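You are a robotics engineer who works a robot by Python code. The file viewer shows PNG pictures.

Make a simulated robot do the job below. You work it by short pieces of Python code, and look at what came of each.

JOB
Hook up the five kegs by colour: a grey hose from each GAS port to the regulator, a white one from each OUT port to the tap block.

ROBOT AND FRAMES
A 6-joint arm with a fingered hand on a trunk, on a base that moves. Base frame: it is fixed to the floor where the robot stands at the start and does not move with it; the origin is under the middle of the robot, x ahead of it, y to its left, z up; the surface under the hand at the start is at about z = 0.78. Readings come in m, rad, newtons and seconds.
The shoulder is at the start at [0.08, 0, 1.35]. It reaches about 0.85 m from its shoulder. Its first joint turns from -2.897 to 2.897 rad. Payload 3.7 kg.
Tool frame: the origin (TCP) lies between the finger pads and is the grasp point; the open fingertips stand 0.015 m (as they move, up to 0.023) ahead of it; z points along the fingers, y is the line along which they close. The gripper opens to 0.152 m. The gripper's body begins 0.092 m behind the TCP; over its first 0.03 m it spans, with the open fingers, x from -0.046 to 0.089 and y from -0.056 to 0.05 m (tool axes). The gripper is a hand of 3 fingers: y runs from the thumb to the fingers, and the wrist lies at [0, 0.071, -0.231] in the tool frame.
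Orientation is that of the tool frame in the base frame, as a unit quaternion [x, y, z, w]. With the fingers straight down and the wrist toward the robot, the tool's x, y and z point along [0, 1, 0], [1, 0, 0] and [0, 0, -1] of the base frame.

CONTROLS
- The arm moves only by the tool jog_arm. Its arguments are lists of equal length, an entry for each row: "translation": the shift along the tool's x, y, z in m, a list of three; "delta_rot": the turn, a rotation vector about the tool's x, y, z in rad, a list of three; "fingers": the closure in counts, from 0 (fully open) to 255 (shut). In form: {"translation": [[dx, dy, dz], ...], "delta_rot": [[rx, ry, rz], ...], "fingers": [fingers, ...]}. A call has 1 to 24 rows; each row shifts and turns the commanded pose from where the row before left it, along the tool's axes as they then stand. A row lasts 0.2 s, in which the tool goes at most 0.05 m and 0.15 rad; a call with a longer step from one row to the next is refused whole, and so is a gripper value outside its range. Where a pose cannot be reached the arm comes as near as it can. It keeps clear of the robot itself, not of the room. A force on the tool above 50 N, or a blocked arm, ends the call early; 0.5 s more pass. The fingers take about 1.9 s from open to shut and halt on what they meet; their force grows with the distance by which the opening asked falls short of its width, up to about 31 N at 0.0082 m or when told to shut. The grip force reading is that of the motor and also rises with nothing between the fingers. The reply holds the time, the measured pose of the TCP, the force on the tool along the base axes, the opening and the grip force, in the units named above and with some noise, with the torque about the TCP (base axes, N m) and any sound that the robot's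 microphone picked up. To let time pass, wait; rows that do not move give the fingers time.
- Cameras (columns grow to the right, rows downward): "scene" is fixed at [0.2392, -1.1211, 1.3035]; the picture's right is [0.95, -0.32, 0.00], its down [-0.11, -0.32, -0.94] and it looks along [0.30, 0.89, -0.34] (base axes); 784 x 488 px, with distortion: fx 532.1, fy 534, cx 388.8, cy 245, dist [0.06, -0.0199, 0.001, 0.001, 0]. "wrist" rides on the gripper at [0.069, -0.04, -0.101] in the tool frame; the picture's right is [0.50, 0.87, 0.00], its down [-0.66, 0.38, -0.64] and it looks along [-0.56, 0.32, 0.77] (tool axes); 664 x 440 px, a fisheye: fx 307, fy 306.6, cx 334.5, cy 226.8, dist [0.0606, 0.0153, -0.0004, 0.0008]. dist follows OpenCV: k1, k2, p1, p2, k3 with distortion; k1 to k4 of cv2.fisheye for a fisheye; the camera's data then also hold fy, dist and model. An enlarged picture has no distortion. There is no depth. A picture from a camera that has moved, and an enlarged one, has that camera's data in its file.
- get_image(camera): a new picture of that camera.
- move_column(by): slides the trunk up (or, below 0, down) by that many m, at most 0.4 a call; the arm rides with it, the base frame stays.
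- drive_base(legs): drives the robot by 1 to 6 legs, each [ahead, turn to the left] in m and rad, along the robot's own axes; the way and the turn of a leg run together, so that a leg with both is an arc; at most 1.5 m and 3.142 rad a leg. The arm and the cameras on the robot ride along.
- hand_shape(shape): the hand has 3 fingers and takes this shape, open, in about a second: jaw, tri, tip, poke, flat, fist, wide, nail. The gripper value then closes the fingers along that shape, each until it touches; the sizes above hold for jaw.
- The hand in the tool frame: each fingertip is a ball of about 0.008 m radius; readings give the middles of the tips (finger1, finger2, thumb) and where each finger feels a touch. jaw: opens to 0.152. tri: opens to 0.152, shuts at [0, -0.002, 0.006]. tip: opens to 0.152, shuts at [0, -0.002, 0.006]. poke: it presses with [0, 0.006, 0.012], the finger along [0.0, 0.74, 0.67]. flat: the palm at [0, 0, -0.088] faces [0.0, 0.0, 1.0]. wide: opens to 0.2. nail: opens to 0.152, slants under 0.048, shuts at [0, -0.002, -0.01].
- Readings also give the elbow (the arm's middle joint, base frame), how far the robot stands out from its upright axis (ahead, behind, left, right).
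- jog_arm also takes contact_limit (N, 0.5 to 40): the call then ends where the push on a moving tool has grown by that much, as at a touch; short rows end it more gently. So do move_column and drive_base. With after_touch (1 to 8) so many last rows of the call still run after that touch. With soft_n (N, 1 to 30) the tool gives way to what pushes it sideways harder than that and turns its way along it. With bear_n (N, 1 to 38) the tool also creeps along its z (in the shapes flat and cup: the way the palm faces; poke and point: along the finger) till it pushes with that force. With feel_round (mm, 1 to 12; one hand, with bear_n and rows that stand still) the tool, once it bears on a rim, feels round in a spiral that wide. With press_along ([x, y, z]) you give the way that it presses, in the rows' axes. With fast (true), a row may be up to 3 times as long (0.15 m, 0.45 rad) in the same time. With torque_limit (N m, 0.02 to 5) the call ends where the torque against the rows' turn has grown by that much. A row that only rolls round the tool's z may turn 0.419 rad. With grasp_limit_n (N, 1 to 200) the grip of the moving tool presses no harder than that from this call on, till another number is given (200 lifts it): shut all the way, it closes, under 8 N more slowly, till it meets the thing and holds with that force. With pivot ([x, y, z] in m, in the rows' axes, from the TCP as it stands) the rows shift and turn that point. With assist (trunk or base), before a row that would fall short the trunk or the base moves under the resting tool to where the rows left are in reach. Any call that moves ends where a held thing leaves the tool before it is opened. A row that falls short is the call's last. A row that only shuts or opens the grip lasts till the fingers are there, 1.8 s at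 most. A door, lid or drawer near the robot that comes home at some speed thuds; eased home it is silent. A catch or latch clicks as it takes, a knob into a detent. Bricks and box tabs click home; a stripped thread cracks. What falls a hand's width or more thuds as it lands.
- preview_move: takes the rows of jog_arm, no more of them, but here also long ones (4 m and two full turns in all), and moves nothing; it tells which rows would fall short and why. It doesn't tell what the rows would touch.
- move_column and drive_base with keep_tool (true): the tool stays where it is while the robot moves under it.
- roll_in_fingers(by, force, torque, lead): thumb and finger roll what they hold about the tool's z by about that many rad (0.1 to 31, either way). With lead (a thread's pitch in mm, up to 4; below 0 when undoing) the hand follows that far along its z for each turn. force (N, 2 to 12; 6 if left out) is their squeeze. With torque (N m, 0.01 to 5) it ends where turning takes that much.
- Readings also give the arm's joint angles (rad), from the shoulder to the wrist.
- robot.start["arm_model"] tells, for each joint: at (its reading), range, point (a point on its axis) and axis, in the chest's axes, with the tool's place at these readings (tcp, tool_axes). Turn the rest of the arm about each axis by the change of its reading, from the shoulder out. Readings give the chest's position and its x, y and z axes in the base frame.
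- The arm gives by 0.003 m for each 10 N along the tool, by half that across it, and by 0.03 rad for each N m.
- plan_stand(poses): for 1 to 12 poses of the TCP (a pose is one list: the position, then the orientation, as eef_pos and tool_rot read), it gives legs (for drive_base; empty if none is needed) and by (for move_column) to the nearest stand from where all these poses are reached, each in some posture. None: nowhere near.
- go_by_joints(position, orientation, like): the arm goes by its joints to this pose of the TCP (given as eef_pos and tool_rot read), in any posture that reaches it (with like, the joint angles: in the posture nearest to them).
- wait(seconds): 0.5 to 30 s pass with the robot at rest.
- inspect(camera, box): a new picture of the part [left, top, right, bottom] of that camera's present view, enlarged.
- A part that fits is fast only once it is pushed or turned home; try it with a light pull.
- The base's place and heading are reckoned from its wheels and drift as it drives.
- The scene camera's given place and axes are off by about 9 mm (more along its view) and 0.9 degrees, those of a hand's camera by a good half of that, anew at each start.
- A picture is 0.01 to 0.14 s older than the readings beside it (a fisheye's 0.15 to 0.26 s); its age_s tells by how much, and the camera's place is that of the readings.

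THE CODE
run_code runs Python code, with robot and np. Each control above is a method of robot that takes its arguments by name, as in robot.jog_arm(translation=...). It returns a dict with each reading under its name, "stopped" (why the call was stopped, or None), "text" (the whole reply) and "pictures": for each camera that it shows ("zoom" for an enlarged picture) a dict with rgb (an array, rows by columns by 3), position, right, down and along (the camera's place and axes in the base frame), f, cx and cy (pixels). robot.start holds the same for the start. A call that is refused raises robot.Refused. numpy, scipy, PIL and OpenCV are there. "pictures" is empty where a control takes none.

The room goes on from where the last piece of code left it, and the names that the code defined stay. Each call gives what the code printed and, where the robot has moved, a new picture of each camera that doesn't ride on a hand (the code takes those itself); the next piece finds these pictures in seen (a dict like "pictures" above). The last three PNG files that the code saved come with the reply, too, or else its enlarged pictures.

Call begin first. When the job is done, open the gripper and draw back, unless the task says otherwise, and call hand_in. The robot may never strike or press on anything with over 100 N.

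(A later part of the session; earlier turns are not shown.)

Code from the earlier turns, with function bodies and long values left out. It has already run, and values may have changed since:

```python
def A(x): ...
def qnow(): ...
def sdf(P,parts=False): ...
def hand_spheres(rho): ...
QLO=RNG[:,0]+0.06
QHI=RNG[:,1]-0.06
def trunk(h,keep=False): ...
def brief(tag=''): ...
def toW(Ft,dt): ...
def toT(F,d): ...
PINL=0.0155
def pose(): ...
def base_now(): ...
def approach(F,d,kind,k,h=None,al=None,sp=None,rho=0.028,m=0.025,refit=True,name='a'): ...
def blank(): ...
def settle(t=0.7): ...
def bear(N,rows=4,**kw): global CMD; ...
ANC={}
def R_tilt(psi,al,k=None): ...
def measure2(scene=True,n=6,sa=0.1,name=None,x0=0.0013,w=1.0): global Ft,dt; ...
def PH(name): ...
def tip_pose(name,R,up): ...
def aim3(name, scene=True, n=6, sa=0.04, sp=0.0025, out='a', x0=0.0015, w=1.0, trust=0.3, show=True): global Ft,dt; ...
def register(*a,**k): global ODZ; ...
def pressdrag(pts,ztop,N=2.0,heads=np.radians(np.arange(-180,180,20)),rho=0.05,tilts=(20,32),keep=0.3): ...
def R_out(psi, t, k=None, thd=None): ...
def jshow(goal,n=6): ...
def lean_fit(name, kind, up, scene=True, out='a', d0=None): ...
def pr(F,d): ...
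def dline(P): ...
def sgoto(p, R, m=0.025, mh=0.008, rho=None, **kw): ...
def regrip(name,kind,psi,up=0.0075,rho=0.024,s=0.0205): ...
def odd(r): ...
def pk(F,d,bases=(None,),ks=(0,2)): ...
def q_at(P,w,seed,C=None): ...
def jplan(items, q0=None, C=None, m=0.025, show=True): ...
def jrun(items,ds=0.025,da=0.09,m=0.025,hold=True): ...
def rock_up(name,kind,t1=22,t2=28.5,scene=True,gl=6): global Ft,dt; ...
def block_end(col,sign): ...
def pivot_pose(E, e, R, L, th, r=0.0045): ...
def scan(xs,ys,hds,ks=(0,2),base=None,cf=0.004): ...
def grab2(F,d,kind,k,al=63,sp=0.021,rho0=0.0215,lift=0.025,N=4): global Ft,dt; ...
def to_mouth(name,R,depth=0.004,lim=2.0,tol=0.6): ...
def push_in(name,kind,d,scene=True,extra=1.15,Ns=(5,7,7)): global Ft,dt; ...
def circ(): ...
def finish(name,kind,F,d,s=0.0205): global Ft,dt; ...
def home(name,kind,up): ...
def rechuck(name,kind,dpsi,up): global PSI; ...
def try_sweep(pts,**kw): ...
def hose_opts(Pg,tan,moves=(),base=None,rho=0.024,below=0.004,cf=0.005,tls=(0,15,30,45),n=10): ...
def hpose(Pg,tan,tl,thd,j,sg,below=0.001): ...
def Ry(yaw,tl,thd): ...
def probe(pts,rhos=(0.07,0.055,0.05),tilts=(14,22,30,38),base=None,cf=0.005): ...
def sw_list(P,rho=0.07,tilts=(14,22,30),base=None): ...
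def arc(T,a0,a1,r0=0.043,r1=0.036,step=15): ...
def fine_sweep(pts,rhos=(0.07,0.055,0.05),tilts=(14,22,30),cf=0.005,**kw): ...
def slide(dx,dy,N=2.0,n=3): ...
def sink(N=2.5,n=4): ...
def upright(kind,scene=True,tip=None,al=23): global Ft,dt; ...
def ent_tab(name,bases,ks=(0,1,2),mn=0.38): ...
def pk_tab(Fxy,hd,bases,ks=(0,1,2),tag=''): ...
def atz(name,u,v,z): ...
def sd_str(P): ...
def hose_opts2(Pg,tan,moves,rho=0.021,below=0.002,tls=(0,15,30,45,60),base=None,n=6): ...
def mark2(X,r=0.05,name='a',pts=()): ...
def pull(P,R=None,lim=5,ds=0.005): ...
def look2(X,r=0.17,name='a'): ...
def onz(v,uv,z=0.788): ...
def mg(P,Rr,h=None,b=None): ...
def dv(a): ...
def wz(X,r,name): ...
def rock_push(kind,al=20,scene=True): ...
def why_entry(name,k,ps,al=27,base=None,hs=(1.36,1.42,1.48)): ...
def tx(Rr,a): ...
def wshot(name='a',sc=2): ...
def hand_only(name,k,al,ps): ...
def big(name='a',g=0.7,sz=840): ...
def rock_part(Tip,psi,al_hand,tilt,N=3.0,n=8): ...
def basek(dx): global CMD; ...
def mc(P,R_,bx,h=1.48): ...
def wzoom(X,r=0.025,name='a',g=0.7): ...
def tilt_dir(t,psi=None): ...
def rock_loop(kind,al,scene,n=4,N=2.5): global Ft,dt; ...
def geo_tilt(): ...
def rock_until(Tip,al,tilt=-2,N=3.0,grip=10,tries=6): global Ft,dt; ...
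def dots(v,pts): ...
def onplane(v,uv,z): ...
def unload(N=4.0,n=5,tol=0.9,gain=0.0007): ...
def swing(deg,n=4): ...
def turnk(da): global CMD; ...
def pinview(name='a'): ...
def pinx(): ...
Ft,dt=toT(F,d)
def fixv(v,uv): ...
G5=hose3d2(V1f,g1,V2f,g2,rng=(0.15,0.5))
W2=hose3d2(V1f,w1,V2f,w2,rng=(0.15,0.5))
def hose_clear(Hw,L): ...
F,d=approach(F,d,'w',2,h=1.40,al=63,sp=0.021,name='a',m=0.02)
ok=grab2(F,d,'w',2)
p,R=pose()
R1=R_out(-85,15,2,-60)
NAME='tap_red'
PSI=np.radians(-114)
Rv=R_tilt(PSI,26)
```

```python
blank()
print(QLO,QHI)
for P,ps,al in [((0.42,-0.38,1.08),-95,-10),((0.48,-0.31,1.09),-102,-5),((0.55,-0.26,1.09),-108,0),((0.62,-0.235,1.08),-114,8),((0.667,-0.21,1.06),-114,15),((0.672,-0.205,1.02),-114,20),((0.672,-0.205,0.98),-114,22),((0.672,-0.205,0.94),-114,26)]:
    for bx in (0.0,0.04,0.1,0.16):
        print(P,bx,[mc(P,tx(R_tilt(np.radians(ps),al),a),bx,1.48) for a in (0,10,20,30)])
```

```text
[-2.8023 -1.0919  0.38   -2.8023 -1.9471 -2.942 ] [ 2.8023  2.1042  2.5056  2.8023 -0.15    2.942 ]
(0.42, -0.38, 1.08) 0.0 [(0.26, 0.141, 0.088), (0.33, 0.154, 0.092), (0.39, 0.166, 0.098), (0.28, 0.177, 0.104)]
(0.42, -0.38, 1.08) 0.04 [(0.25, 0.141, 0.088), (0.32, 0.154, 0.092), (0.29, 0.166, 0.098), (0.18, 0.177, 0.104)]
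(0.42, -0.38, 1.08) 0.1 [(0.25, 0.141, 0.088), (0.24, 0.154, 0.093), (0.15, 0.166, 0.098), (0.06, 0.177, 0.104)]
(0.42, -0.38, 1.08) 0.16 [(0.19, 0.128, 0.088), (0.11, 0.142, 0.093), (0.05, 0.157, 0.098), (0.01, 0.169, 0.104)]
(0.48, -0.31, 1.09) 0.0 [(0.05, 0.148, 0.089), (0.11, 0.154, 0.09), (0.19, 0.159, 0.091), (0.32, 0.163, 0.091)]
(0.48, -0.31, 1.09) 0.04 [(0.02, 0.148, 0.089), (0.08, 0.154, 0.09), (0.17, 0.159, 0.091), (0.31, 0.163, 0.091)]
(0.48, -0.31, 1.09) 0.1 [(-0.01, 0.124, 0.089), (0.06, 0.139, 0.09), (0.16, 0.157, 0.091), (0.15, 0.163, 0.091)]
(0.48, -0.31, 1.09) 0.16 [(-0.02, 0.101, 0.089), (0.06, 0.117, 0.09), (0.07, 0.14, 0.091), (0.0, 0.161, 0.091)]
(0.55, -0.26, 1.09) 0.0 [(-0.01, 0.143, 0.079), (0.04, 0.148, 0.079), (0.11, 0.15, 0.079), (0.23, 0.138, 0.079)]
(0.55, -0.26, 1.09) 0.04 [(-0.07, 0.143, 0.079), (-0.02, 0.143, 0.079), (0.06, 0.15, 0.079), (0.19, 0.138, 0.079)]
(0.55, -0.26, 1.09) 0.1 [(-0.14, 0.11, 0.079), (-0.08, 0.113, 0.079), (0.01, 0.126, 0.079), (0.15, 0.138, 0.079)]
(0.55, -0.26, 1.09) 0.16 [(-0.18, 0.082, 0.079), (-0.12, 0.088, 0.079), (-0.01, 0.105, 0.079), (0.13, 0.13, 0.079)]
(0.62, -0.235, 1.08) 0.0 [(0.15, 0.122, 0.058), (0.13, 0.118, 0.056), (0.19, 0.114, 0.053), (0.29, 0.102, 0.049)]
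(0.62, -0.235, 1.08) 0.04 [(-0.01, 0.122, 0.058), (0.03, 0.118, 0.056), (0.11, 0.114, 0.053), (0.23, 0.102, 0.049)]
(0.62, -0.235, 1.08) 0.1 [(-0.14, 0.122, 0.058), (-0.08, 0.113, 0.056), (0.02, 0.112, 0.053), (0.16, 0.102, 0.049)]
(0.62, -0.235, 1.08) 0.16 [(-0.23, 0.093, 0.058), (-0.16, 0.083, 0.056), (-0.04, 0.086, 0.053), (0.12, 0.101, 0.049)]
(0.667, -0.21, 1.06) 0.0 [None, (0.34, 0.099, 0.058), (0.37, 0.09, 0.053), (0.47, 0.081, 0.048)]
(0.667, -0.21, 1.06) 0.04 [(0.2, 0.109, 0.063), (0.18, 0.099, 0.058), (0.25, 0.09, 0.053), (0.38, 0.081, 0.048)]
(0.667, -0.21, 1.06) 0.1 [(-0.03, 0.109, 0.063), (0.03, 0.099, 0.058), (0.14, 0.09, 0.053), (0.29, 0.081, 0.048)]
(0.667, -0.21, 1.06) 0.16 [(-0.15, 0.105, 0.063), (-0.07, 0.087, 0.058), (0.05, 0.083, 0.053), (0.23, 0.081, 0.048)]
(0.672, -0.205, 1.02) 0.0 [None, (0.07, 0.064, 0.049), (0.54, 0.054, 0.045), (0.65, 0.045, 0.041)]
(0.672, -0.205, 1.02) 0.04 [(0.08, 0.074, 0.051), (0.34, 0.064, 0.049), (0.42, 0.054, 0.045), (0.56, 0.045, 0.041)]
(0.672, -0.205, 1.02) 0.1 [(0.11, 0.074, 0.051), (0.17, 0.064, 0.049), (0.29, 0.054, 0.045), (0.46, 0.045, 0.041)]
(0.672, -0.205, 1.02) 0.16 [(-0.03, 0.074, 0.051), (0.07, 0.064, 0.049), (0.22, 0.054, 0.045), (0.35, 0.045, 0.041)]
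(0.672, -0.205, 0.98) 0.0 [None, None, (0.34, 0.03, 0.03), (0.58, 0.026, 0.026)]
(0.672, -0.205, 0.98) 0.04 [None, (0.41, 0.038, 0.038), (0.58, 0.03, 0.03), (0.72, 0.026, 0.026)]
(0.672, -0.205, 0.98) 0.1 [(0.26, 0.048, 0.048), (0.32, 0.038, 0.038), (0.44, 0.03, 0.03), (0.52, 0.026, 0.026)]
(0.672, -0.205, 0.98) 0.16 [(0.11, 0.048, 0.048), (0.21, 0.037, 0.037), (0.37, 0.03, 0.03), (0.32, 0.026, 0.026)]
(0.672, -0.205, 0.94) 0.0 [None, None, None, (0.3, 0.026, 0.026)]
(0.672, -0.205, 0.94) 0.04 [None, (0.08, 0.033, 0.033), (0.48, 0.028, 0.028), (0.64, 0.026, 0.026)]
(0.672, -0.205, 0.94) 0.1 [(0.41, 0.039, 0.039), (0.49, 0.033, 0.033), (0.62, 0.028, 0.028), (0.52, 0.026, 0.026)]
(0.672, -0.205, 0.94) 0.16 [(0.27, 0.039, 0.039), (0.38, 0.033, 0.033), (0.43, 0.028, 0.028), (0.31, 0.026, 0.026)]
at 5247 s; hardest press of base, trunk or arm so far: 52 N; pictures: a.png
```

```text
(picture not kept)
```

```python
RT=lambda ps,al,a: tx(R_tilt(np.radians(ps),al),a)
trunk(1.48); settle(0.5); brief(); print(pose()[0])
pull((0.41,-0.42,1.0),RT(-87,-15,10),4,ds=0.007)
pull((0.42,-0.38,1.08),RT(-95,-10,15),4,ds=0.007)
pull((0.48,-0.31,1.09),RT(-102,-5,27),4,ds=0.007)
look2((0.46,-0.3,0.95),0.2,'a')
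```

```text
F [-0.13, 0.26, -0.52] open 0.0144 grip 11.3 rho [16.3 14.7 14.5] tz [-11.  -11.5 -11.3] h [178.  178.7 188.5] touch [[7, 8, -9], [-7, 7, -11], [0, -10, -4]]
[ 0.4236 -0.4611  0.9519]
pulled F [0.2, 0.31, -0.08] open 0.0145 grip 11.0 rho [16.3 14.7 14.5] tz [-11.  -11.5 -11.3] h [222.9 228.3 231.6] touch [[6, 7, -9], [-7, 7, -10], [-1, -11, -2]]
[ 0.4114 -0.4181  0.9971]
pulled F [0.01, -0.23, -0.33] open 0.0144 grip 11.8 rho [16.3 14.7 14.5] tz [-11.  -11.5 -11.3] h [307.5 315.  314.6] touch [[7, 8, -10], [-6, 7, -10], [0, -9, -4]]
[ 0.42   -0.3805  1.0818]
pulled F [0.12, -0.28, -0.47] open 0.0144 grip 11.1 rho [16.3 14.7 14.5] tz [-11.  -11.5 -11.3] h [315.4 327.6 321.4] touch [[7, 8, -10], [-7, 7, -10], [1, -9, -3]]
[ 0.4803 -0.3115  1.0916]
at 5262 s; hardest press of base, trunk or arm so far: 52 N; pictures: scene, a.png
```

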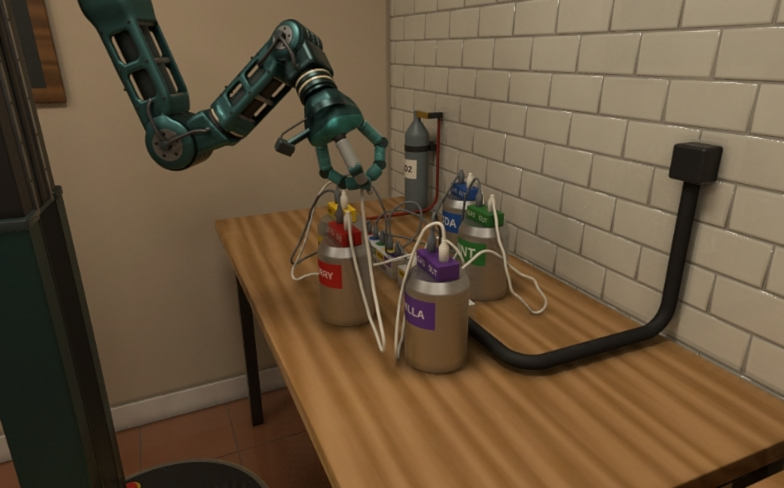

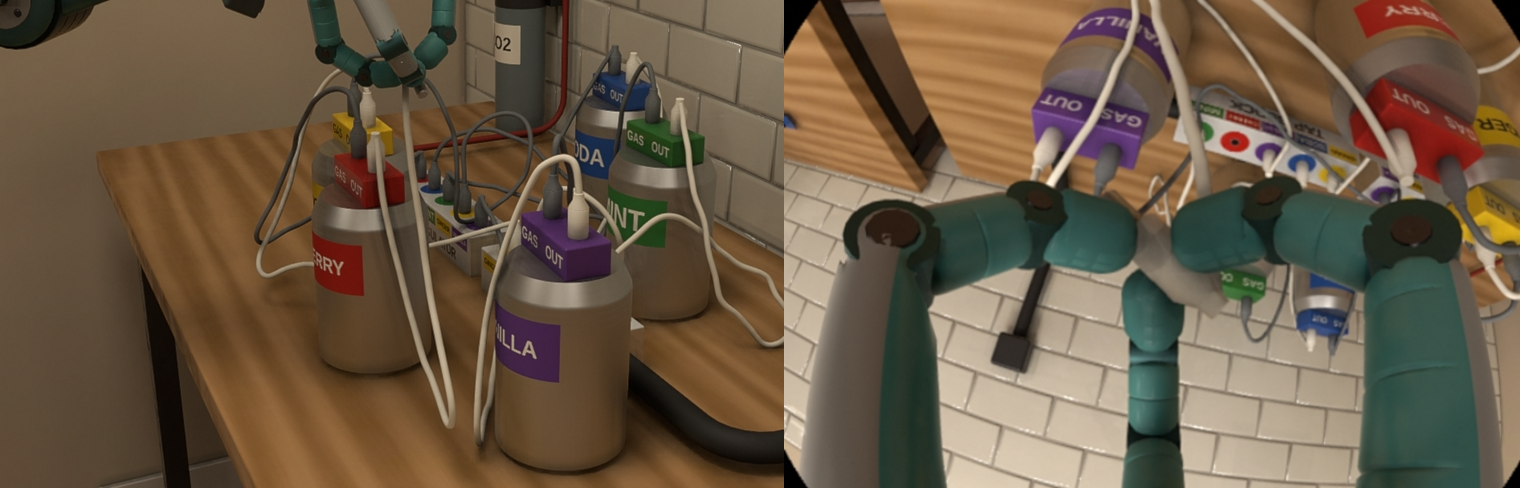

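```python
pull((0.55,-0.26,1.09),RT(-108,0,30),4,ds=0.006)
pull((0.62,-0.235,1.08),RT(-114,8,28),4,ds=0.006)
look2((0.55,-0.26,0.95),0.2,'a')
```

```text
pulled F [-0.25, -0.35, -0.77] open 0.0133 grip 10.8 rho [14.9 14.4 15. ] tz [ -9.6  -9.8 -11.3] h [313.7 325.5 317.4] touch [[7, 8, -9], [-7, 7, -9], [1, -9, -3]]
[ 0.5501 -0.2611  1.09  ]
pulled F [0.04, -0.14, -0.3] open 0.0133 grip 11.0 rho [14.9 14.4 15. ] tz [ -9.6  -9.8 -11.3] h [305.4 316.2 305.2] touch [[7, 8, -9], [-7, 7, -10], [-1, -9, -3]]
[ 0.6205 -0.2358  1.0803]
at 5271 s; hardest press of base, trunk or arm so far: 52 N; pictures: scene, a.png
```

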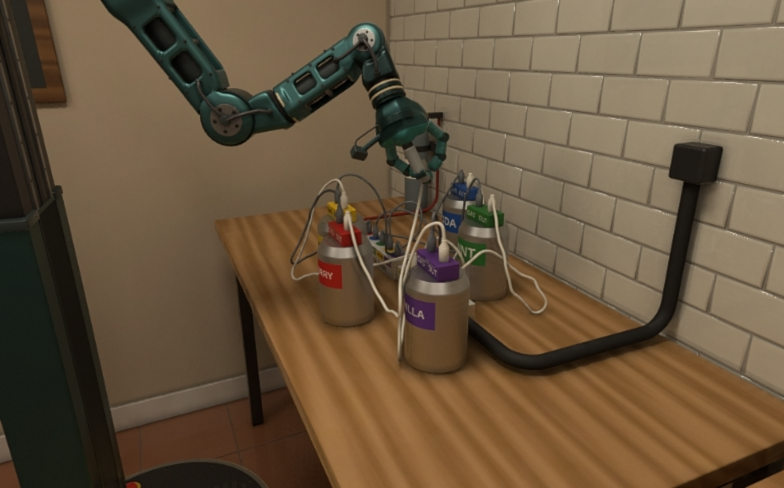

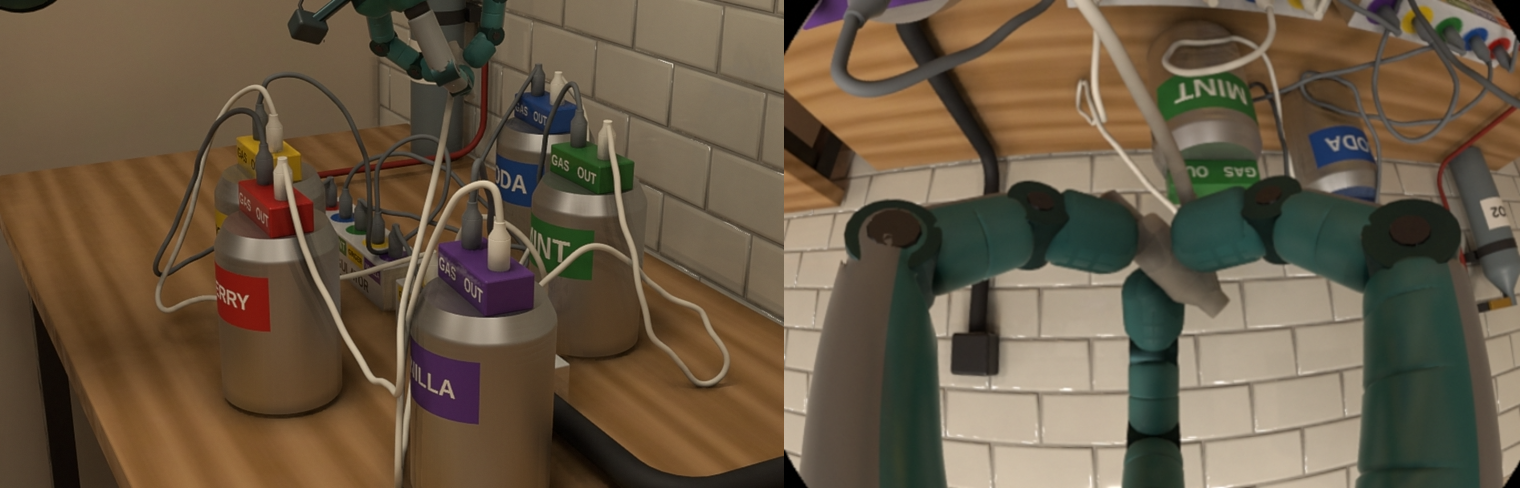

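```python
L=[((0.625,-0.16,1.08),RT(-114,10,28)),((0.625,-0.16,1.03),RT(-114,14,22)),((0.635,-0.17,0.99),RT(-114,18,15))]
for P,Rr in L: print(P,mc(P,Rr,base_now()[0],1.48))
for P,Rr in L: pull(P,Rr,4,ds=0.006)
look2((0.57,-0.22,0.92),0.17,'a')
```

```text
(0.625, -0.16, 1.08) (0.13, 0.083, 0.083)
(0.625, -0.16, 1.03) (0.22, 0.043, 0.043)
(0.635, -0.17, 0.99) (0.32, 0.03, 0.03)
pulled F [0.31, -0.12, -0.39] open 0.0133 grip 11.1 rho [14.9 14.4 15. ] tz [ -9.6  -9.8 -11.3] h [306.1 316.7 304.9] touch [[7, 8, -9], [-6, 7, -9], [0, -9, -2]]
[ 0.6246 -0.161   1.0807]
pulled F [0.21, -0.19, 0.05] open 0.0133 grip 11.5 rho [14.9 14.4 15. ] tz [ -9.6  -9.8 -11.3] h [256.  264.4 253.1] touch [[6, 7, -9], [-7, 7, -9], [0, -9, -2]]
[ 0.6246 -0.1598  1.029 ]
pulled F [-0.42, 0.16, -0.1] open 0.0132 grip 10.9 rho [14.9 14.4 15. ] tz [ -9.6  -9.8 -11.3] h [219.2 224.8 214.5] touch [[7, 8, -8], [-7, 7, -8], [0, -10, -3]]
[ 0.6337 -0.1701  0.9904]
at 5280 s; hardest press of base, trunk or arm so far: 52 N; pictures: scene, a.png
```

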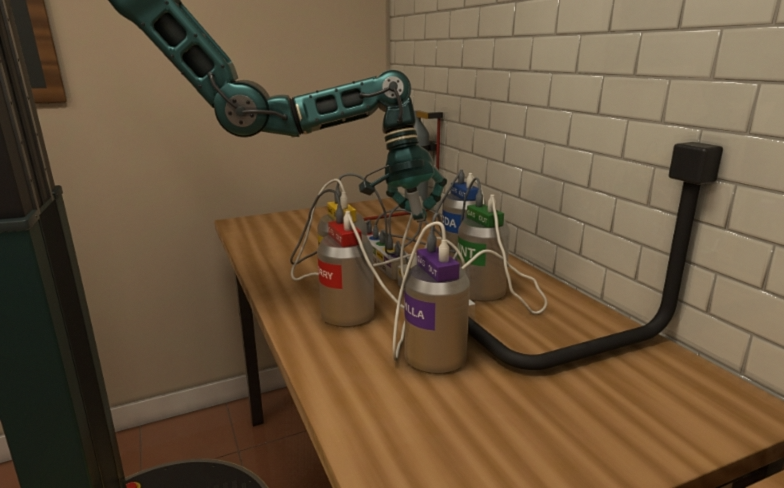

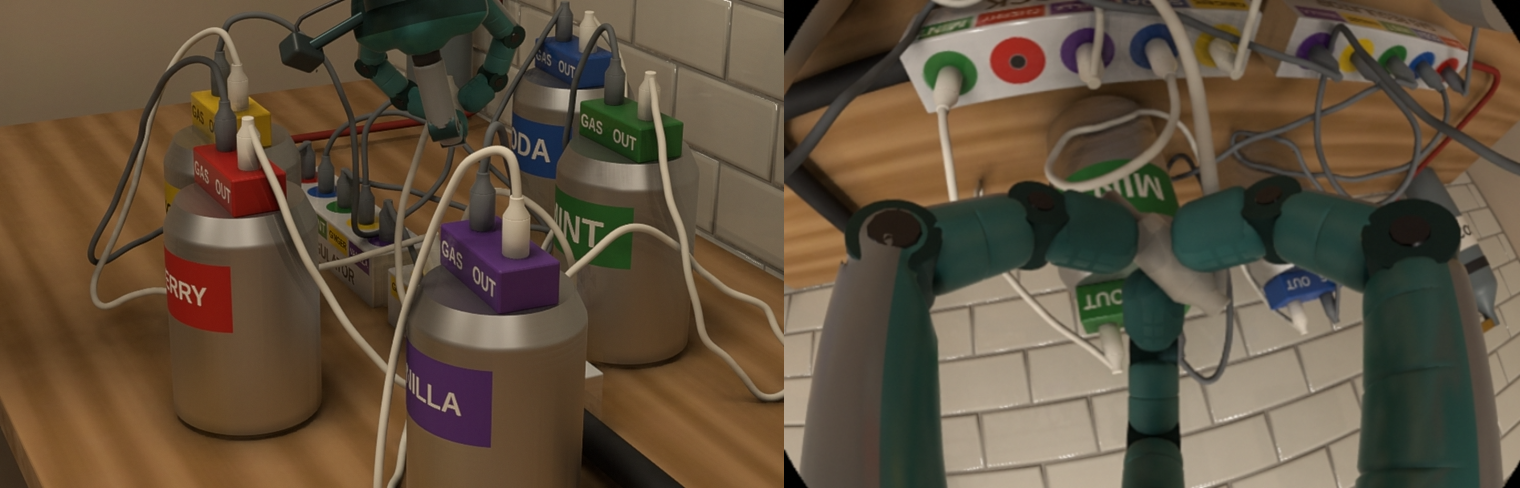

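```python
ANC[NAME,'w']=np.zeros(3)
measure2(scene=False,sa=0.04,name='a')
Rv=R_tilt(PSI,26); H=hand_spheres(0.0145)
for up in (0.12,0.1,0.08,0.06,0.04,0.02,0.0):
    row=[]
    for off in ((0,0),(0,-0.015),(-0.015,0),(-0.02,-0.01),(-0.03,0)):
        g=tip_pose(NAME,Rv,up); P=g[0]+[*off,0]; Hw=np.c_[P+H[:,:3]@Rv.T,H[:,3]]
        row.append((round(hose_clear(Hw,W2)*1000),round(hose_clear(Hw,G5)*1000),round(float((sdf(Hw[:,:3])-H[:,3]).min())*1000)))
    print(up,g[0].round(3),row,[mc(g[0],Rv,bx,1.48) for bx in (0.1,0.15,0.19)])
```

```text
fit 98 tip [  0.2 -19.    8.9] [ 0.0233 -0.824   0.5661] [(98, 109, 193)] []
  fit 97 tip [  0.2 -19.    8.9] [ 0.0243 -0.8249  0.5647] [(97, 109, 194)] []
alpha 55.5 side 1.3  sp 16.9  axis offset from pinch (u,v,z) mm [-0.2 -0.6  0.3]
0.12 [ 0.672 -0.206  0.967] [(46, 17, 37), (54, 10, 27), (48, 10, 28), (55, -1, 17), (53, 9, 22)] [(0.33, 0.037, 0.037), (0.19, 0.037, 0.037), (0.12, 0.037, 0.037)]
0.1 [ 0.672 -0.206  0.947] [(30, 11, 37), (39, 4, 27), (33, 3, 28), (41, -7, 17), (38, 6, 22)] [(0.41, 0.037, 0.037), (0.26, 0.037, 0.037), (0.19, 0.037, 0.037)]
0.08 [ 0.672 -0.206  0.927] [(15, 6, 43), (26, 2, 33), (20, -3, 34), (28, -11, 25), (24, 3, 29)] [(0.31, 0.042, 0.042), (0.34, 0.042, 0.042), (0.26, 0.042, 0.042)]
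0.06 [ 0.672 -0.206  0.907] [(3, 3, 30), (18, 0, 27), (6, -9, 31), (17, -12, 20), (15, -1, 25)] [(0.1, 0.039, 0.029), (0.42, 0.039, 0.029), (0.34, 0.039, 0.029)]
0.04 [ 0.672 -0.206  0.887] [(0, 0, 16), (14, -6, 9), (5, -10, 25), (16, -18, 17), (12, -5, 23)] [None, (0.5, 0.037, 0.015), (0.42, 0.037, 0.015)]
0.02 [ 0.672 -0.206  0.867] [(-1, -6, 6), (12, -9, -1), (5, -14, 19), (16, -21, 19), (11, -7, 25)] [None, (0.36, 0.038, 0.006), (0.51, 0.038, 0.006)]
0.0 [ 0.672 -0.206  0.847] [(0, -9, 3), (15, -9, -1), (5, -20, 5), (16, -20, 6), (11, -10, 11)] [None, (0.13, 0.034, 0.003), (0.53, 0.034, 0.003)]
at 5281 s; hardest press of base, trunk or arm so far: 52 N; pictures: scene, a.png
```

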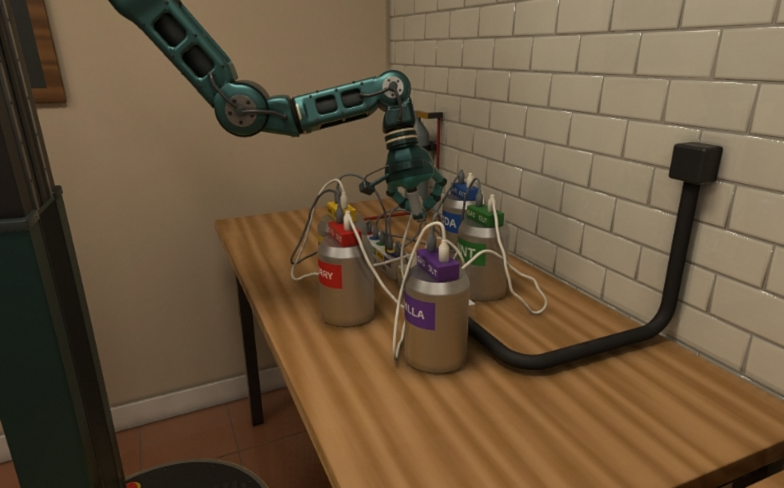

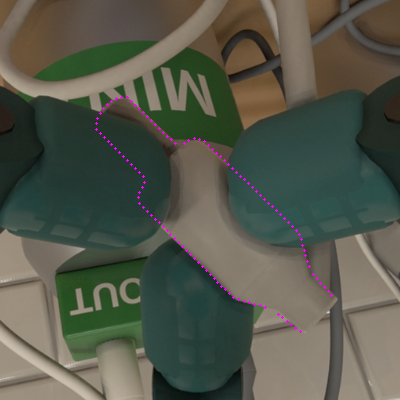

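```python
pull((0.668,-0.205,0.98),RT(-114,22,10),4,ds=0.005)
basek(0.08)
g=tip_pose(NAME,Rv,0.10); pull(g[0]+[0,-0.004,0],Rv,4,ds=0.005)
basek(0.05)
g=tip_pose(NAME,Rv,0.075); pull(g[0]+[0,-0.005,0],Rv,3,ds=0.004)
wshot('a',1.6)
```

```text
pulled F [-0.1, 0.1, -0.08] open 0.0132 grip 10.9 rho [14.9 14.4 15. ] tz [ -9.6  -9.8 -11.3] h [210.2 214.  203.7] touch [[6, 8, -9], [-7, 7, -9], [0, -8, -4]]
[ 0.6665 -0.206   0.9802]
basek margin 0.26 clear 0.034
None {} [ 0.1137 -0.0834  0.0016]
 F [-0.2, 0.16, -0.04] open 0.0132 grip 10.9 rho [14.9 14.4 15. ] tz [ -9.6  -9.8 -11.3] h [209.9 213.7 203.4] touch [[7, 8, -8], [-8, 7, -9], [-1, -9, -3]]
pulled F [0.28, 0.18, 0.11] open 0.0132 grip 10.7 rho [14.9 14.4 15. ] tz [ -9.6  -9.8 -11.3] h [179.1 178.9 170.6] touch [[7, 8, -9], [-7, 7, -9], [0, -9, -3]]
[ 0.6717 -0.21    0.947 ]
basek margin 0.25 clear 0.034
None {} [ 0.165  -0.083  -0.0004]
 F [-0.03, 0.04, 0.01] open 0.0132 grip 11.4 rho [14.9 14.4 15. ] tz [ -9.6  -9.8 -11.3] h [179.4 179.2 170.9] touch [[8, 8, -8], [-7, 8, -9], [1, -9, -3]]
pulled F [0.33, 0.23, 0.15] open 0.0132 grip 11.0 rho [14.9 14.4 15. ] tz [ -9.6  -9.8 -11.3] h [154.6 154.4 146.1] touch [[7, 8, -9], [-7, 7, -9], [1, -8, -2]]
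[ 0.6756 -0.2108  0.9225]
at 5295 s; hardest press of base, trunk or arm so far: 52 N; pictures: scene, a.png
```

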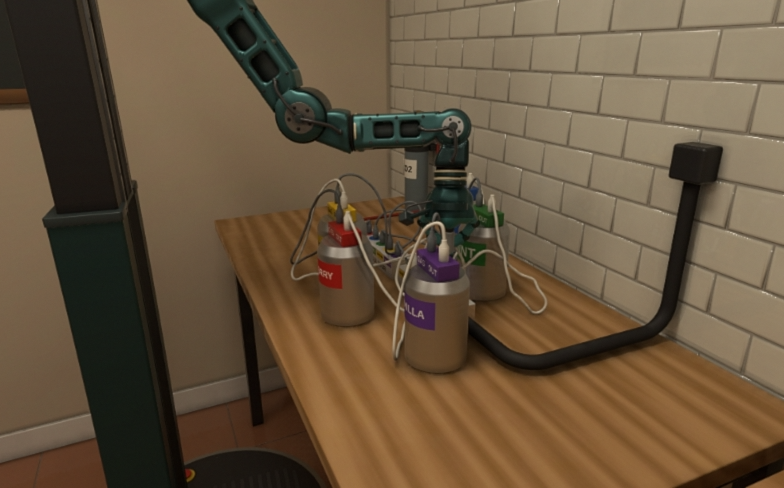

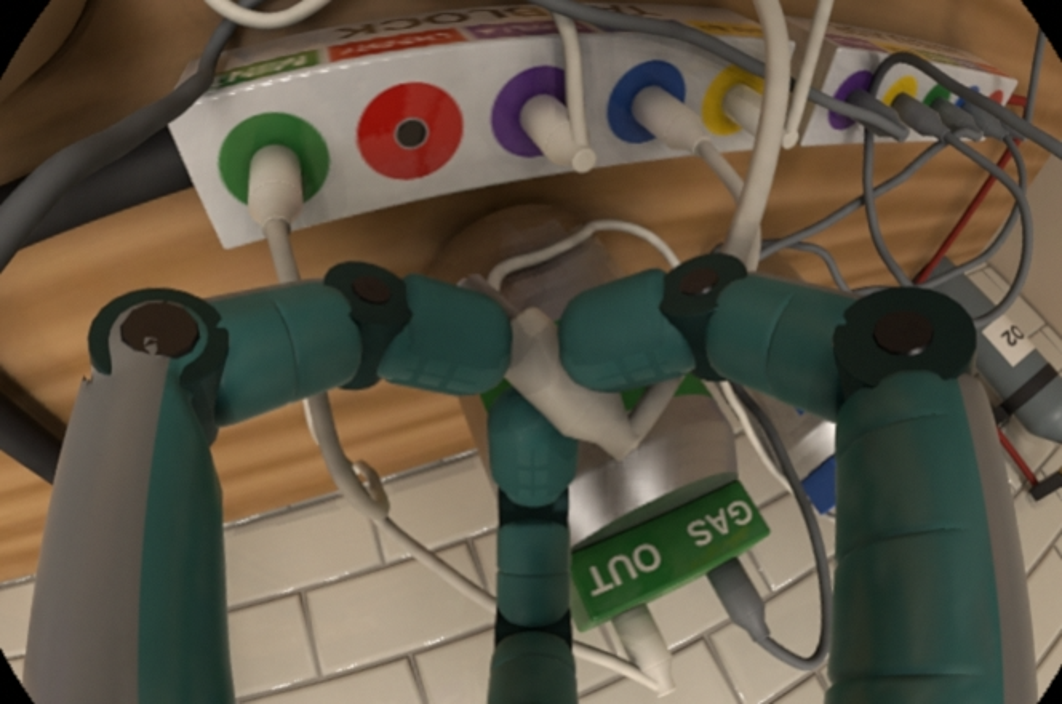

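```python
basek(0.02)
register(half=0.012,mindown=0.4)
g=tip_pose(NAME,Rv,0.05); pull(g[0]+[0,-0.004,0],Rv,3,ds=0.004)
g=tip_pose(NAME,Rv,0.033); pull(g[0],Rv,3,ds=0.003)
e=aim3(NAME,scene=False,x0=0.001,w=1.0,sa=0.03,out='b')
wshot('a',1.6)
```

```text
basek margin 0.3 clear 0.042
None {} [ 0.1848 -0.0847 -0.0034]
 F [-0.05, -0.44, 0.16] open 0.0132 grip 11.2 rho [14.9 14.4 15. ] tz [ -9.6  -9.8 -11.3] h [154.8 154.7 146.3] touch [[6, 8, -9], [-8, 7, -9], [1, -9, -4]]
no ports seen
pulled F [0.18, 0.42, 0.27] open 0.0132 grip 10.6 rho [14.9 14.4 15. ] tz [ -9.6  -9.8 -11.3] h [129.2 129.1 120.7] touch [[7, 8, -9], [-7, 7, -9], [0, -9, -4]]
[ 0.6722 -0.2089  0.8971]
pulled F [0.38, -0.22, 0.43] open 0.0133 grip 10.7 rho [14.9 14.4 15. ] tz [ -9.6  -9.8 -11.3] h [112.4 112.3 103.9] touch [[6, 8, -9], [-7, 7, -9], [0, -10, -3]]
[ 0.6713 -0.2053  0.8803]
alpha 55.6 side 1.6  sp 17.6  axis offset from pinch (u,v,z) mm [ 0.3 -0.7 -0.3]
   [(80, 106, 193)] [] fresh  hole [-2.9 -2.5  0. ] tip-hole [ 1.5  2.2 33.1] tilt 29.7
at 5302 s; hardest press of base, trunk or arm so far: 52 N; pictures: scene, b.png, a.png
```

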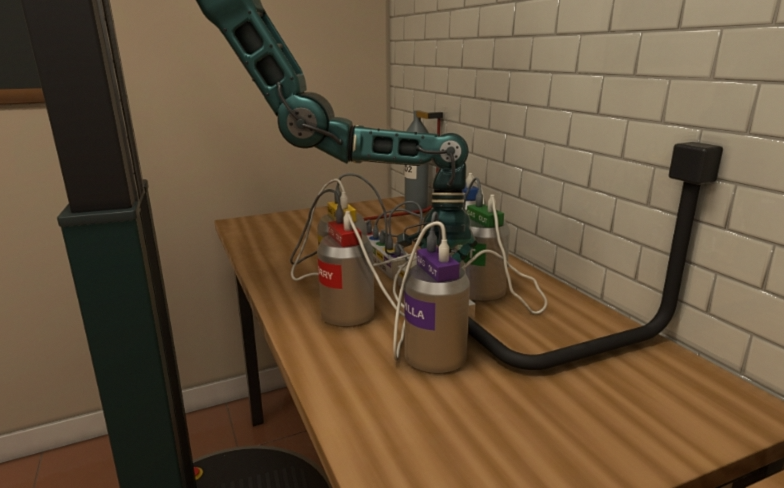

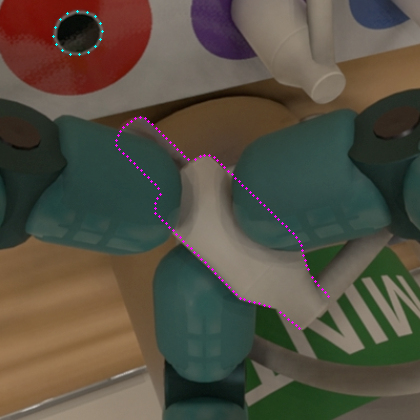

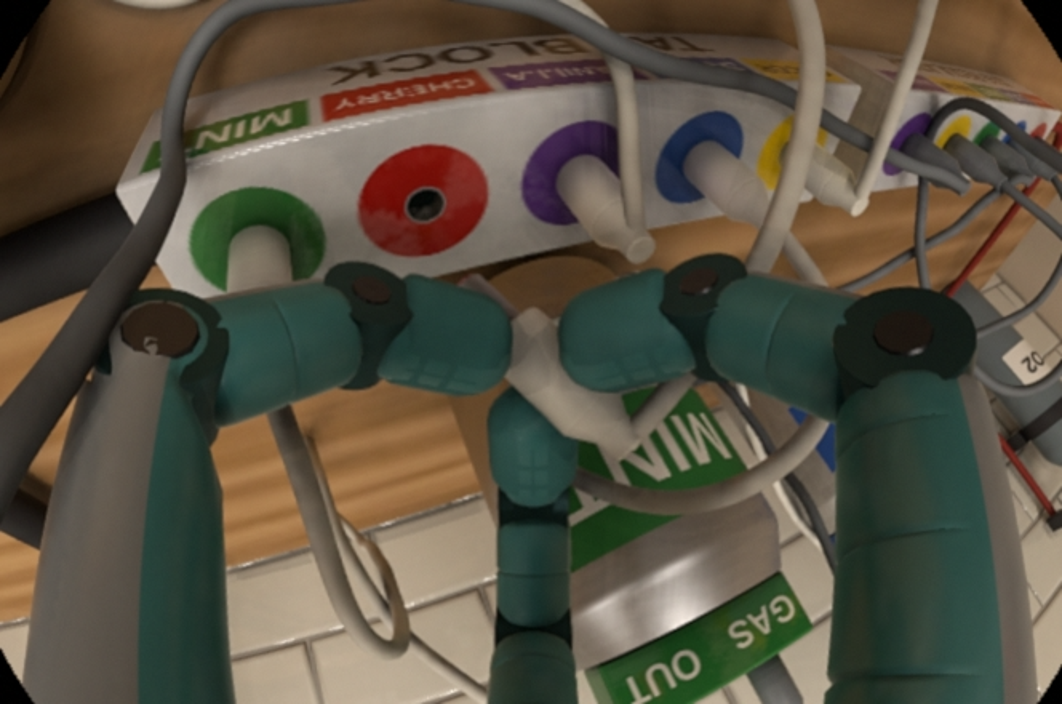

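```python
Rv=R_tilt(PSI,27)
g=tip_pose(NAME,Rv,0.022); pull(g[0],Rv,3,ds=0.003)
e=aim3(NAME,scene=False,x0=0.001,w=1.0,sa=0.03,out='c')
g=tip_pose(NAME,Rv,0.011); pull(g[0],Rv,3,ds=0.003)
e=aim3(NAME,scene=False,x0=0.001,w=1.0,sa=0.03,out='b')
wshot('a',1.6)
```

```text
pulled F [0.29, 0.01, 0.22] open 0.0133 grip 10.4 rho [14.9 14.4 15. ] tz [ -9.6  -9.8 -11.3] h [102.3 102.1  93.4] touch [[7, 8, -9], [-8, 7, -9], [0, -9, -4]]
[ 0.6706 -0.2092  0.8701]
alpha 56.4 side 1.7  sp 17.3  axis offset from pinch (u,v,z) mm [-0.6  0.3  0.8]
   [(91, 94, 194)] [] fresh  hole [-1.6 -2.   0. ] tip-hole [-1.1 -0.5 22.4] tilt 29.5
pull: ('hand', array([0.007, 0.007, 0.007, 0.006, 0.006, 0.005, 0.005, 0.005, 0.004, 0.004, 0.004, 0.004, 0.004]))
pulled F [-0.21, 0.17, -0.33] open 0.0133 grip 11.0 rho [14.9 14.4 15. ] tz [ -9.6  -9.8 -11.3] h [102.3 102.1  93.4] touch [[7, 8, -9], [-7, 7, -9], [0, -9, -4]]
[ 0.6705 -0.2091  0.8701]
alpha 56.5 side 1.7  sp 17.2  axis offset from pinch (u,v,z) mm [-0.5  0.2  0.8]
   [(89, 93, 194)] [] fresh  hole [-1.7 -2.   0. ] tip-hole [-1.  -0.6 22.5] tilt 29.6
at 5306 s; hardest press of base, trunk or arm so far: 52 N; pictures: scene, c.png, b.png, a.png
```

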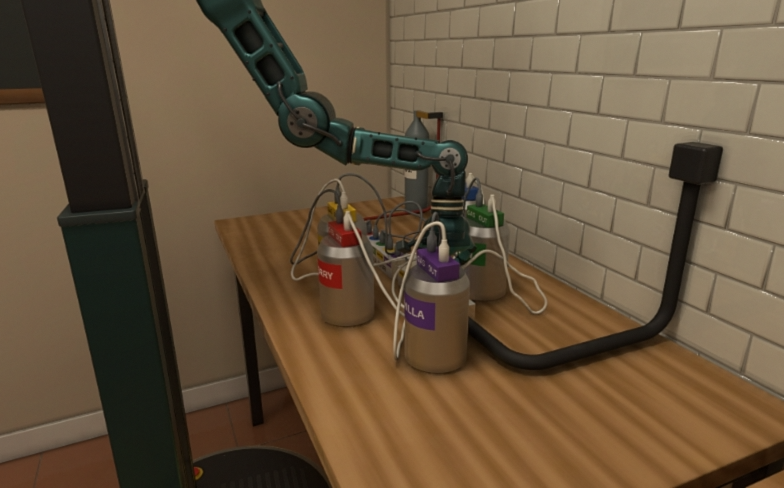

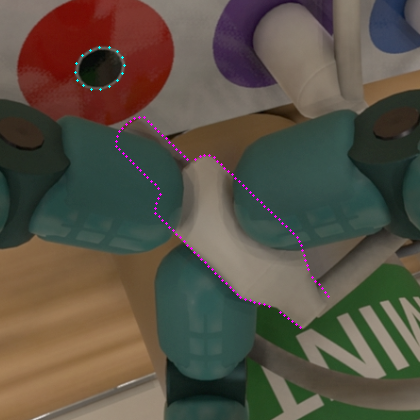

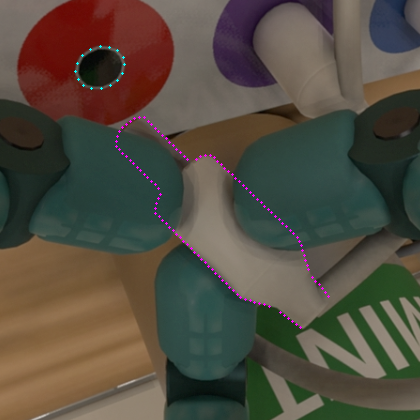

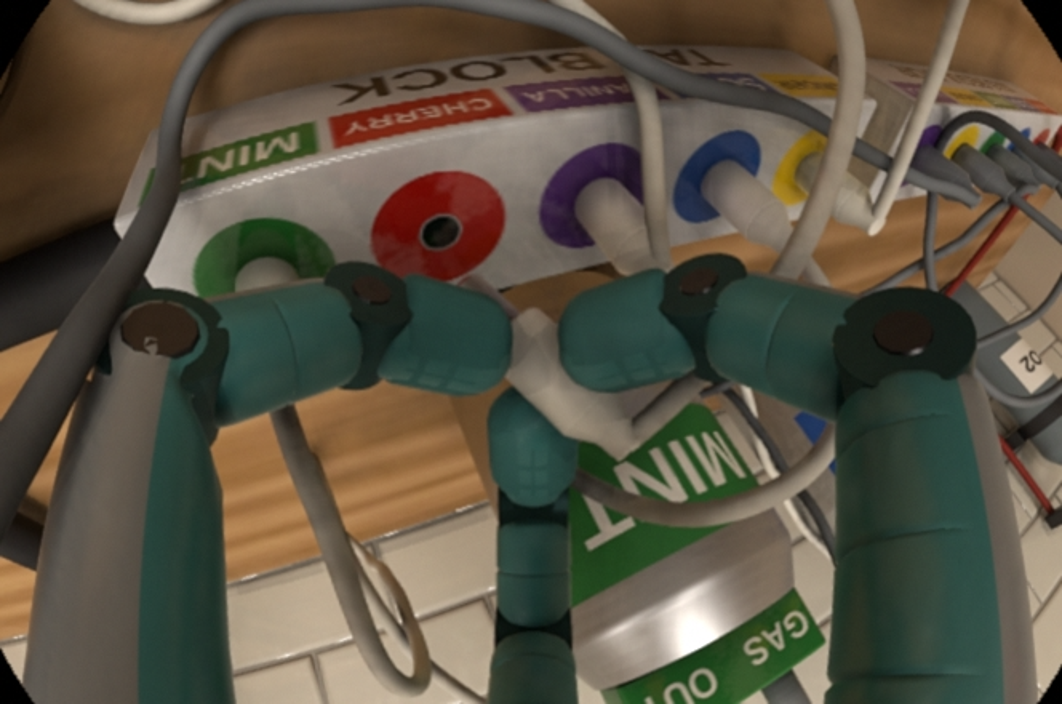

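```python
g=tip_pose(NAME,Rv,0.011); sgoto(g[0],Rv,mh=0.001,ds=0.002,contact_limit=3); settle(0.5); brief()
e=aim3(NAME,scene=False,x0=0.001,w=1.0,sa=0.03,out='b')
wzoom(PH(NAME)+[0,0,0.008],0.022,'a')
```

```text
F [-0.16, -0.37, 0.14] open 0.0133 grip 10.7 rho [14.9 14.4 15. ] tz [ -9.6  -9.8 -11.3] h [91.6 91.4 82.7] touch [[7, 7, -9], [-6, 7, -9], [1, -9, -5]]
alpha 56.5 side 1.8  sp 18.6  axis offset from pinch (u,v,z) mm [ 0.3 -0.8 -0.4]
   [(97, 109, 194)] [] fresh  hole [-2.1 -2.8  0. ] tip-hole [ 0.8  0.5 11.2] tilt 29.6
at 5309 s; hardest press of base, trunk or arm so far: 52 N; pictures: scene, b.png, a.png
```

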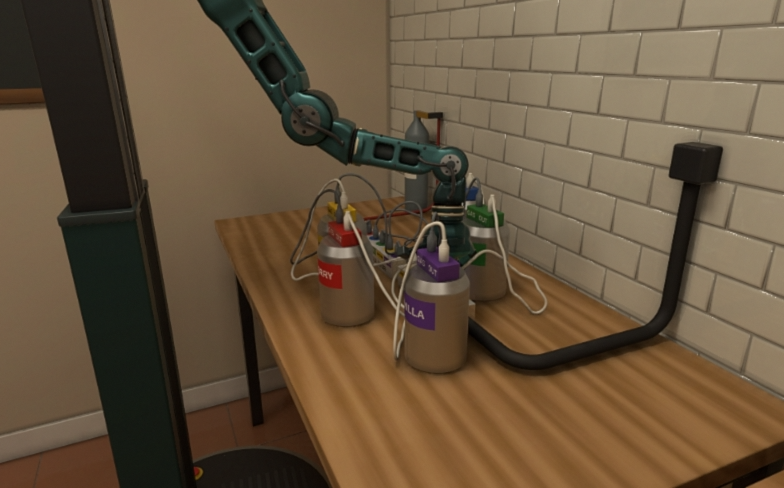

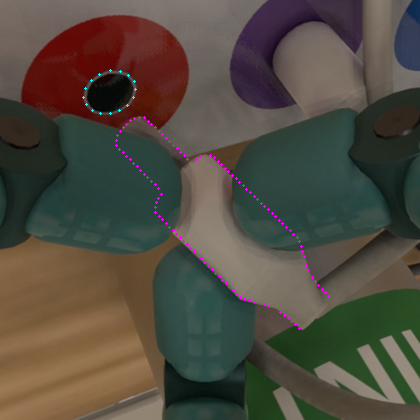

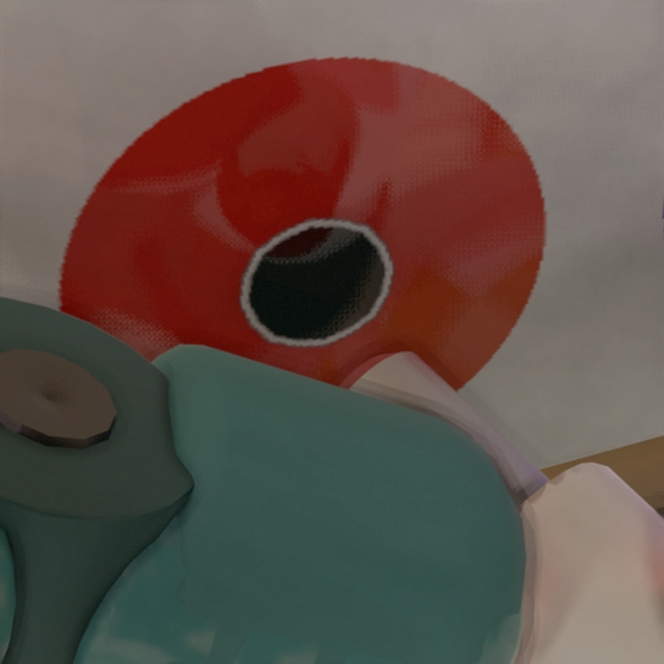

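```python
ANC[NAME,'w']=ANC[NAME,'w']+0.0006*A([np.cos(PSI),np.sin(PSI),0])
to_mouth(NAME,Rv); e=sink(); brief()
wzoom(PH(NAME)+[0,0,0.004],0.018,'a')
```

```text
above [-0.9  0.3  3.9] 4
STOP: stopped in row 8: the force on the tool changed by as much as was asked; the commanded pos
mouth [ 0.6  0.2 -1.2]
 F [-0.97, -0.38, 0.59] open 0.0134 grip 10.9 rho [14.9 14.4 15. ] tz [ -9.6  -9.8 -11.3] h [79.2 78.9 70.3] touch [[7, 8, -8], [-7, 7, -10], [-1, -9, -4]]
sink [ 0.4 -0.6 -3.5] [-1.6, -0.62, 1.49]
sink [ 0.3 -0.6 -3.6] [-1.35, -0.76, 2.25]
 F [-1.35, -0.76, 2.25] open 0.0134 grip 11.6 rho [14.9 14.4 15. ] tz [ -9.6  -9.8 -11.3] h [76.8 76.6 67.9] touch [[7, 8, -8], [-8, 7, -10], [-1, -8, -4]]
at 5319 s; hardest press of base, trunk or arm so far: 52 N; pictures: scene, a.png
```

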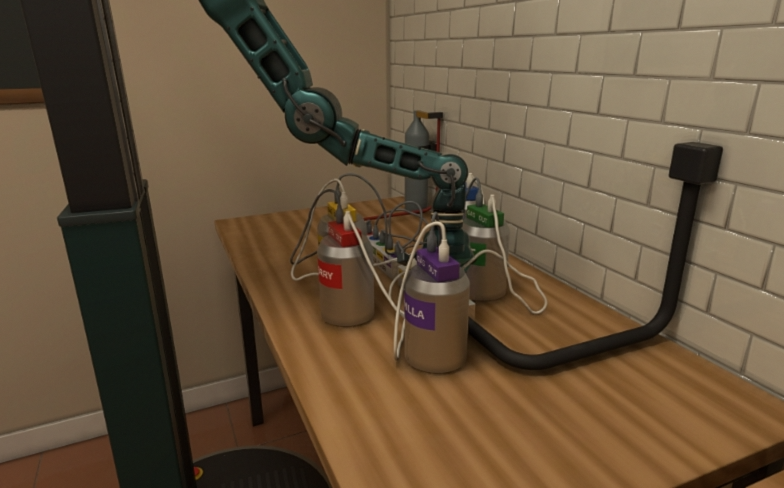

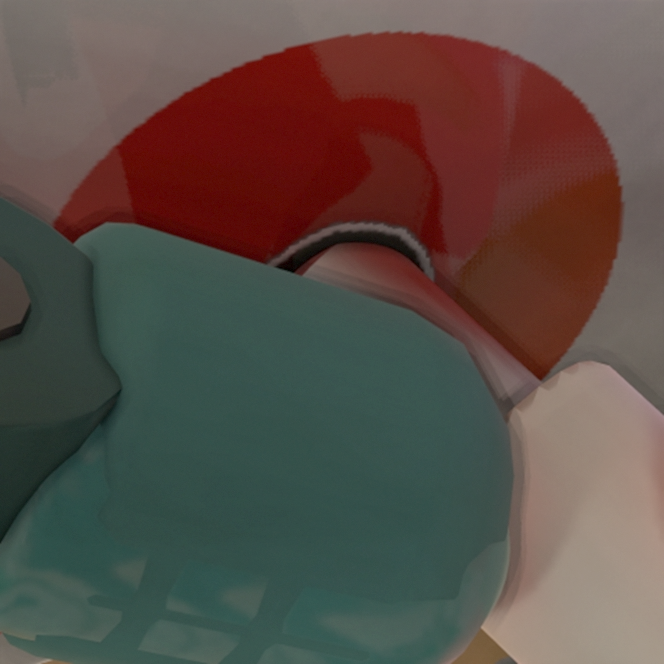

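```python
slide(-0.8,-0.5); brief()
F,d=toW(Ft,dt); Tip=F+PINL*d; Tip=0.5*(Tip+PH(NAME)-[0,0,0.0033]); print((Tip-PH(NAME))*1000)
rock_until(Tip,21,tilt=12,N=2.5,grip=8)
F,d=lean_fit(NAME,'w',0.011,scene=False,d0=geo_tilt(),out='b'); print(geo_tilt())
wzoom(PH(NAME)+[0,0,0.02],0.035,'a')
```

```text
slid [ 0.4 -0.9 -3.5] [-0.9, -0.39, 2.17]
 F [-0.9, -0.39, 2.17] open 0.0134 grip 10.7 rho [14.9 14.4 15. ] tz [ -9.6  -9.8 -11.3] h [76.9 76.7 68. ] touch [[7, 8, -9], [-6, 7, -9], [-1, -9, -4]]
[ 0.1851 -0.4498 -3.3946]
stopped in row 8: the held thing left the tool; the commanded pose is now the measured one {'stopped in row 8': 'the held thing left the tool; the commanded pose is now the measured one'}
 F [0.7, 2.0, 0.6] open 0.0119 grip 8.4 rho [16.3 14.4 10.5] tz [ -9.9  -9.8 -13.2] h [78.4 77.8 74.5] touch [[7, 8, -8], [-7, 7, -8], None]
None {}
 F [1.0, 2.5, 2.0] open 0.0119 grip 7.5 rho [16.3 15.1 10.5] tz [ -9.9 -10.8 -13.2] h [79.  79.7 75.3] touch [[8, 8, -8], [-7, 7, -7], None]
lean fit: face [ 1.6  3.5 13.1] d [-0.125 -0.227 -0.966] tilt 15.0 depth 1.9 [(91, 106, 183)]
[-0.0704 -0.2459 -0.9667]
at 5328 s; hardest press of base, trunk or arm so far: 52 N; pictures: scene, b.png, a.png
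```

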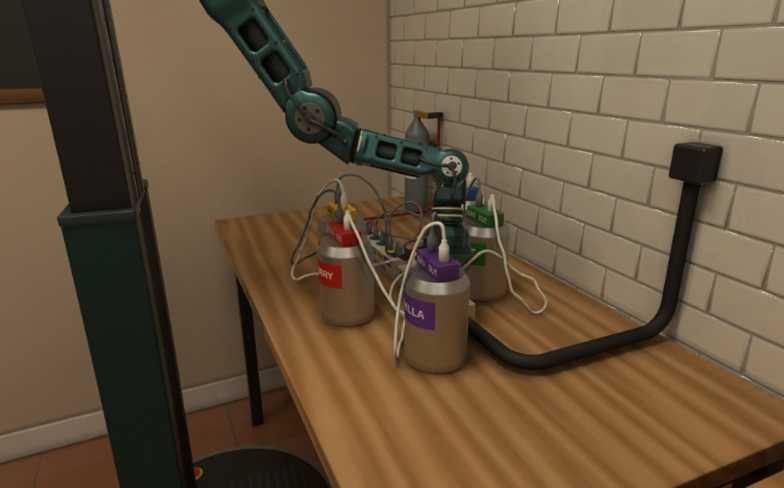

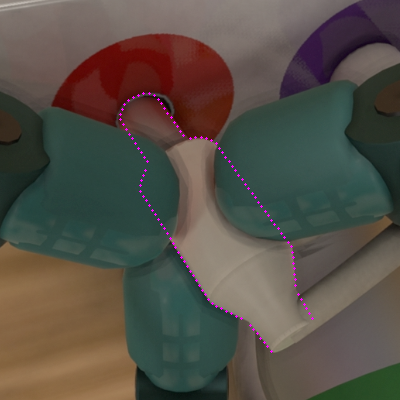

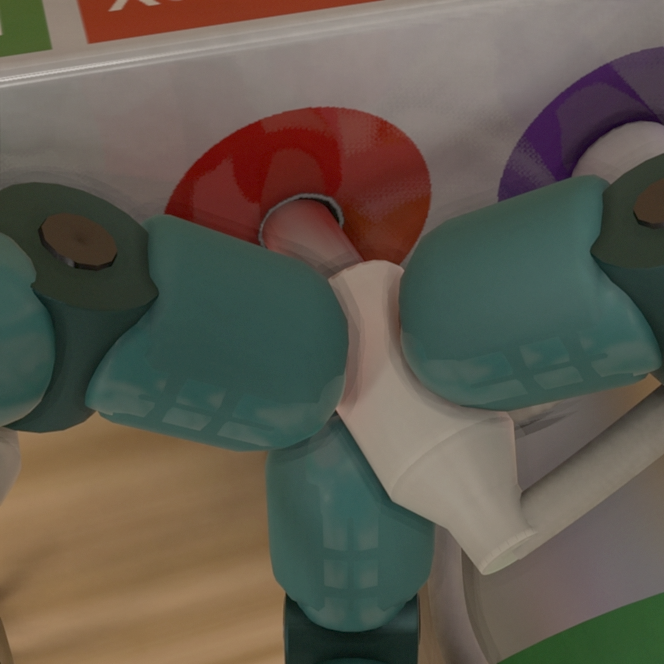

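```python
Ft,dt=toT(F,d); Tip=F+PINL*d; Tip[2]=PH(NAME)[2]-0.003; print((Tip-PH(NAME))*1000)
bear(3.5,3)
rock_until(Tip,19,tilt=0,N=3.5,grip=8)
F,d=lean_fit(NAME,'w',0.011,scene=False,d0=geo_tilt(),out='b'); print(geo_tilt())
wzoom(PH(NAME)+[0,0,0.02],0.035,'a')
```

```text
[-0.2981  0.0157 -3.    ]
None {}
 F [0.4, 2.9, 5.7] open 0.0119 grip 8.0 rho [16.3 15.1 10.5] tz [ -9.9 -10.8 -13.2] h [79.2 80.1 76.2] touch [[8, 8, -7], [-7, 8, -7], None]
lean fit: face [-0.7 -1.1 13.9] d [ 0.03   0.074 -0.997] tilt 4.6 depth 1.6 [(86, 88, 163)]
[ 0.0178  0.0093 -0.9998]
at 5335 s; hardest press of base, trunk or arm so far: 52 N; pictures: scene, b.png, a.png
```

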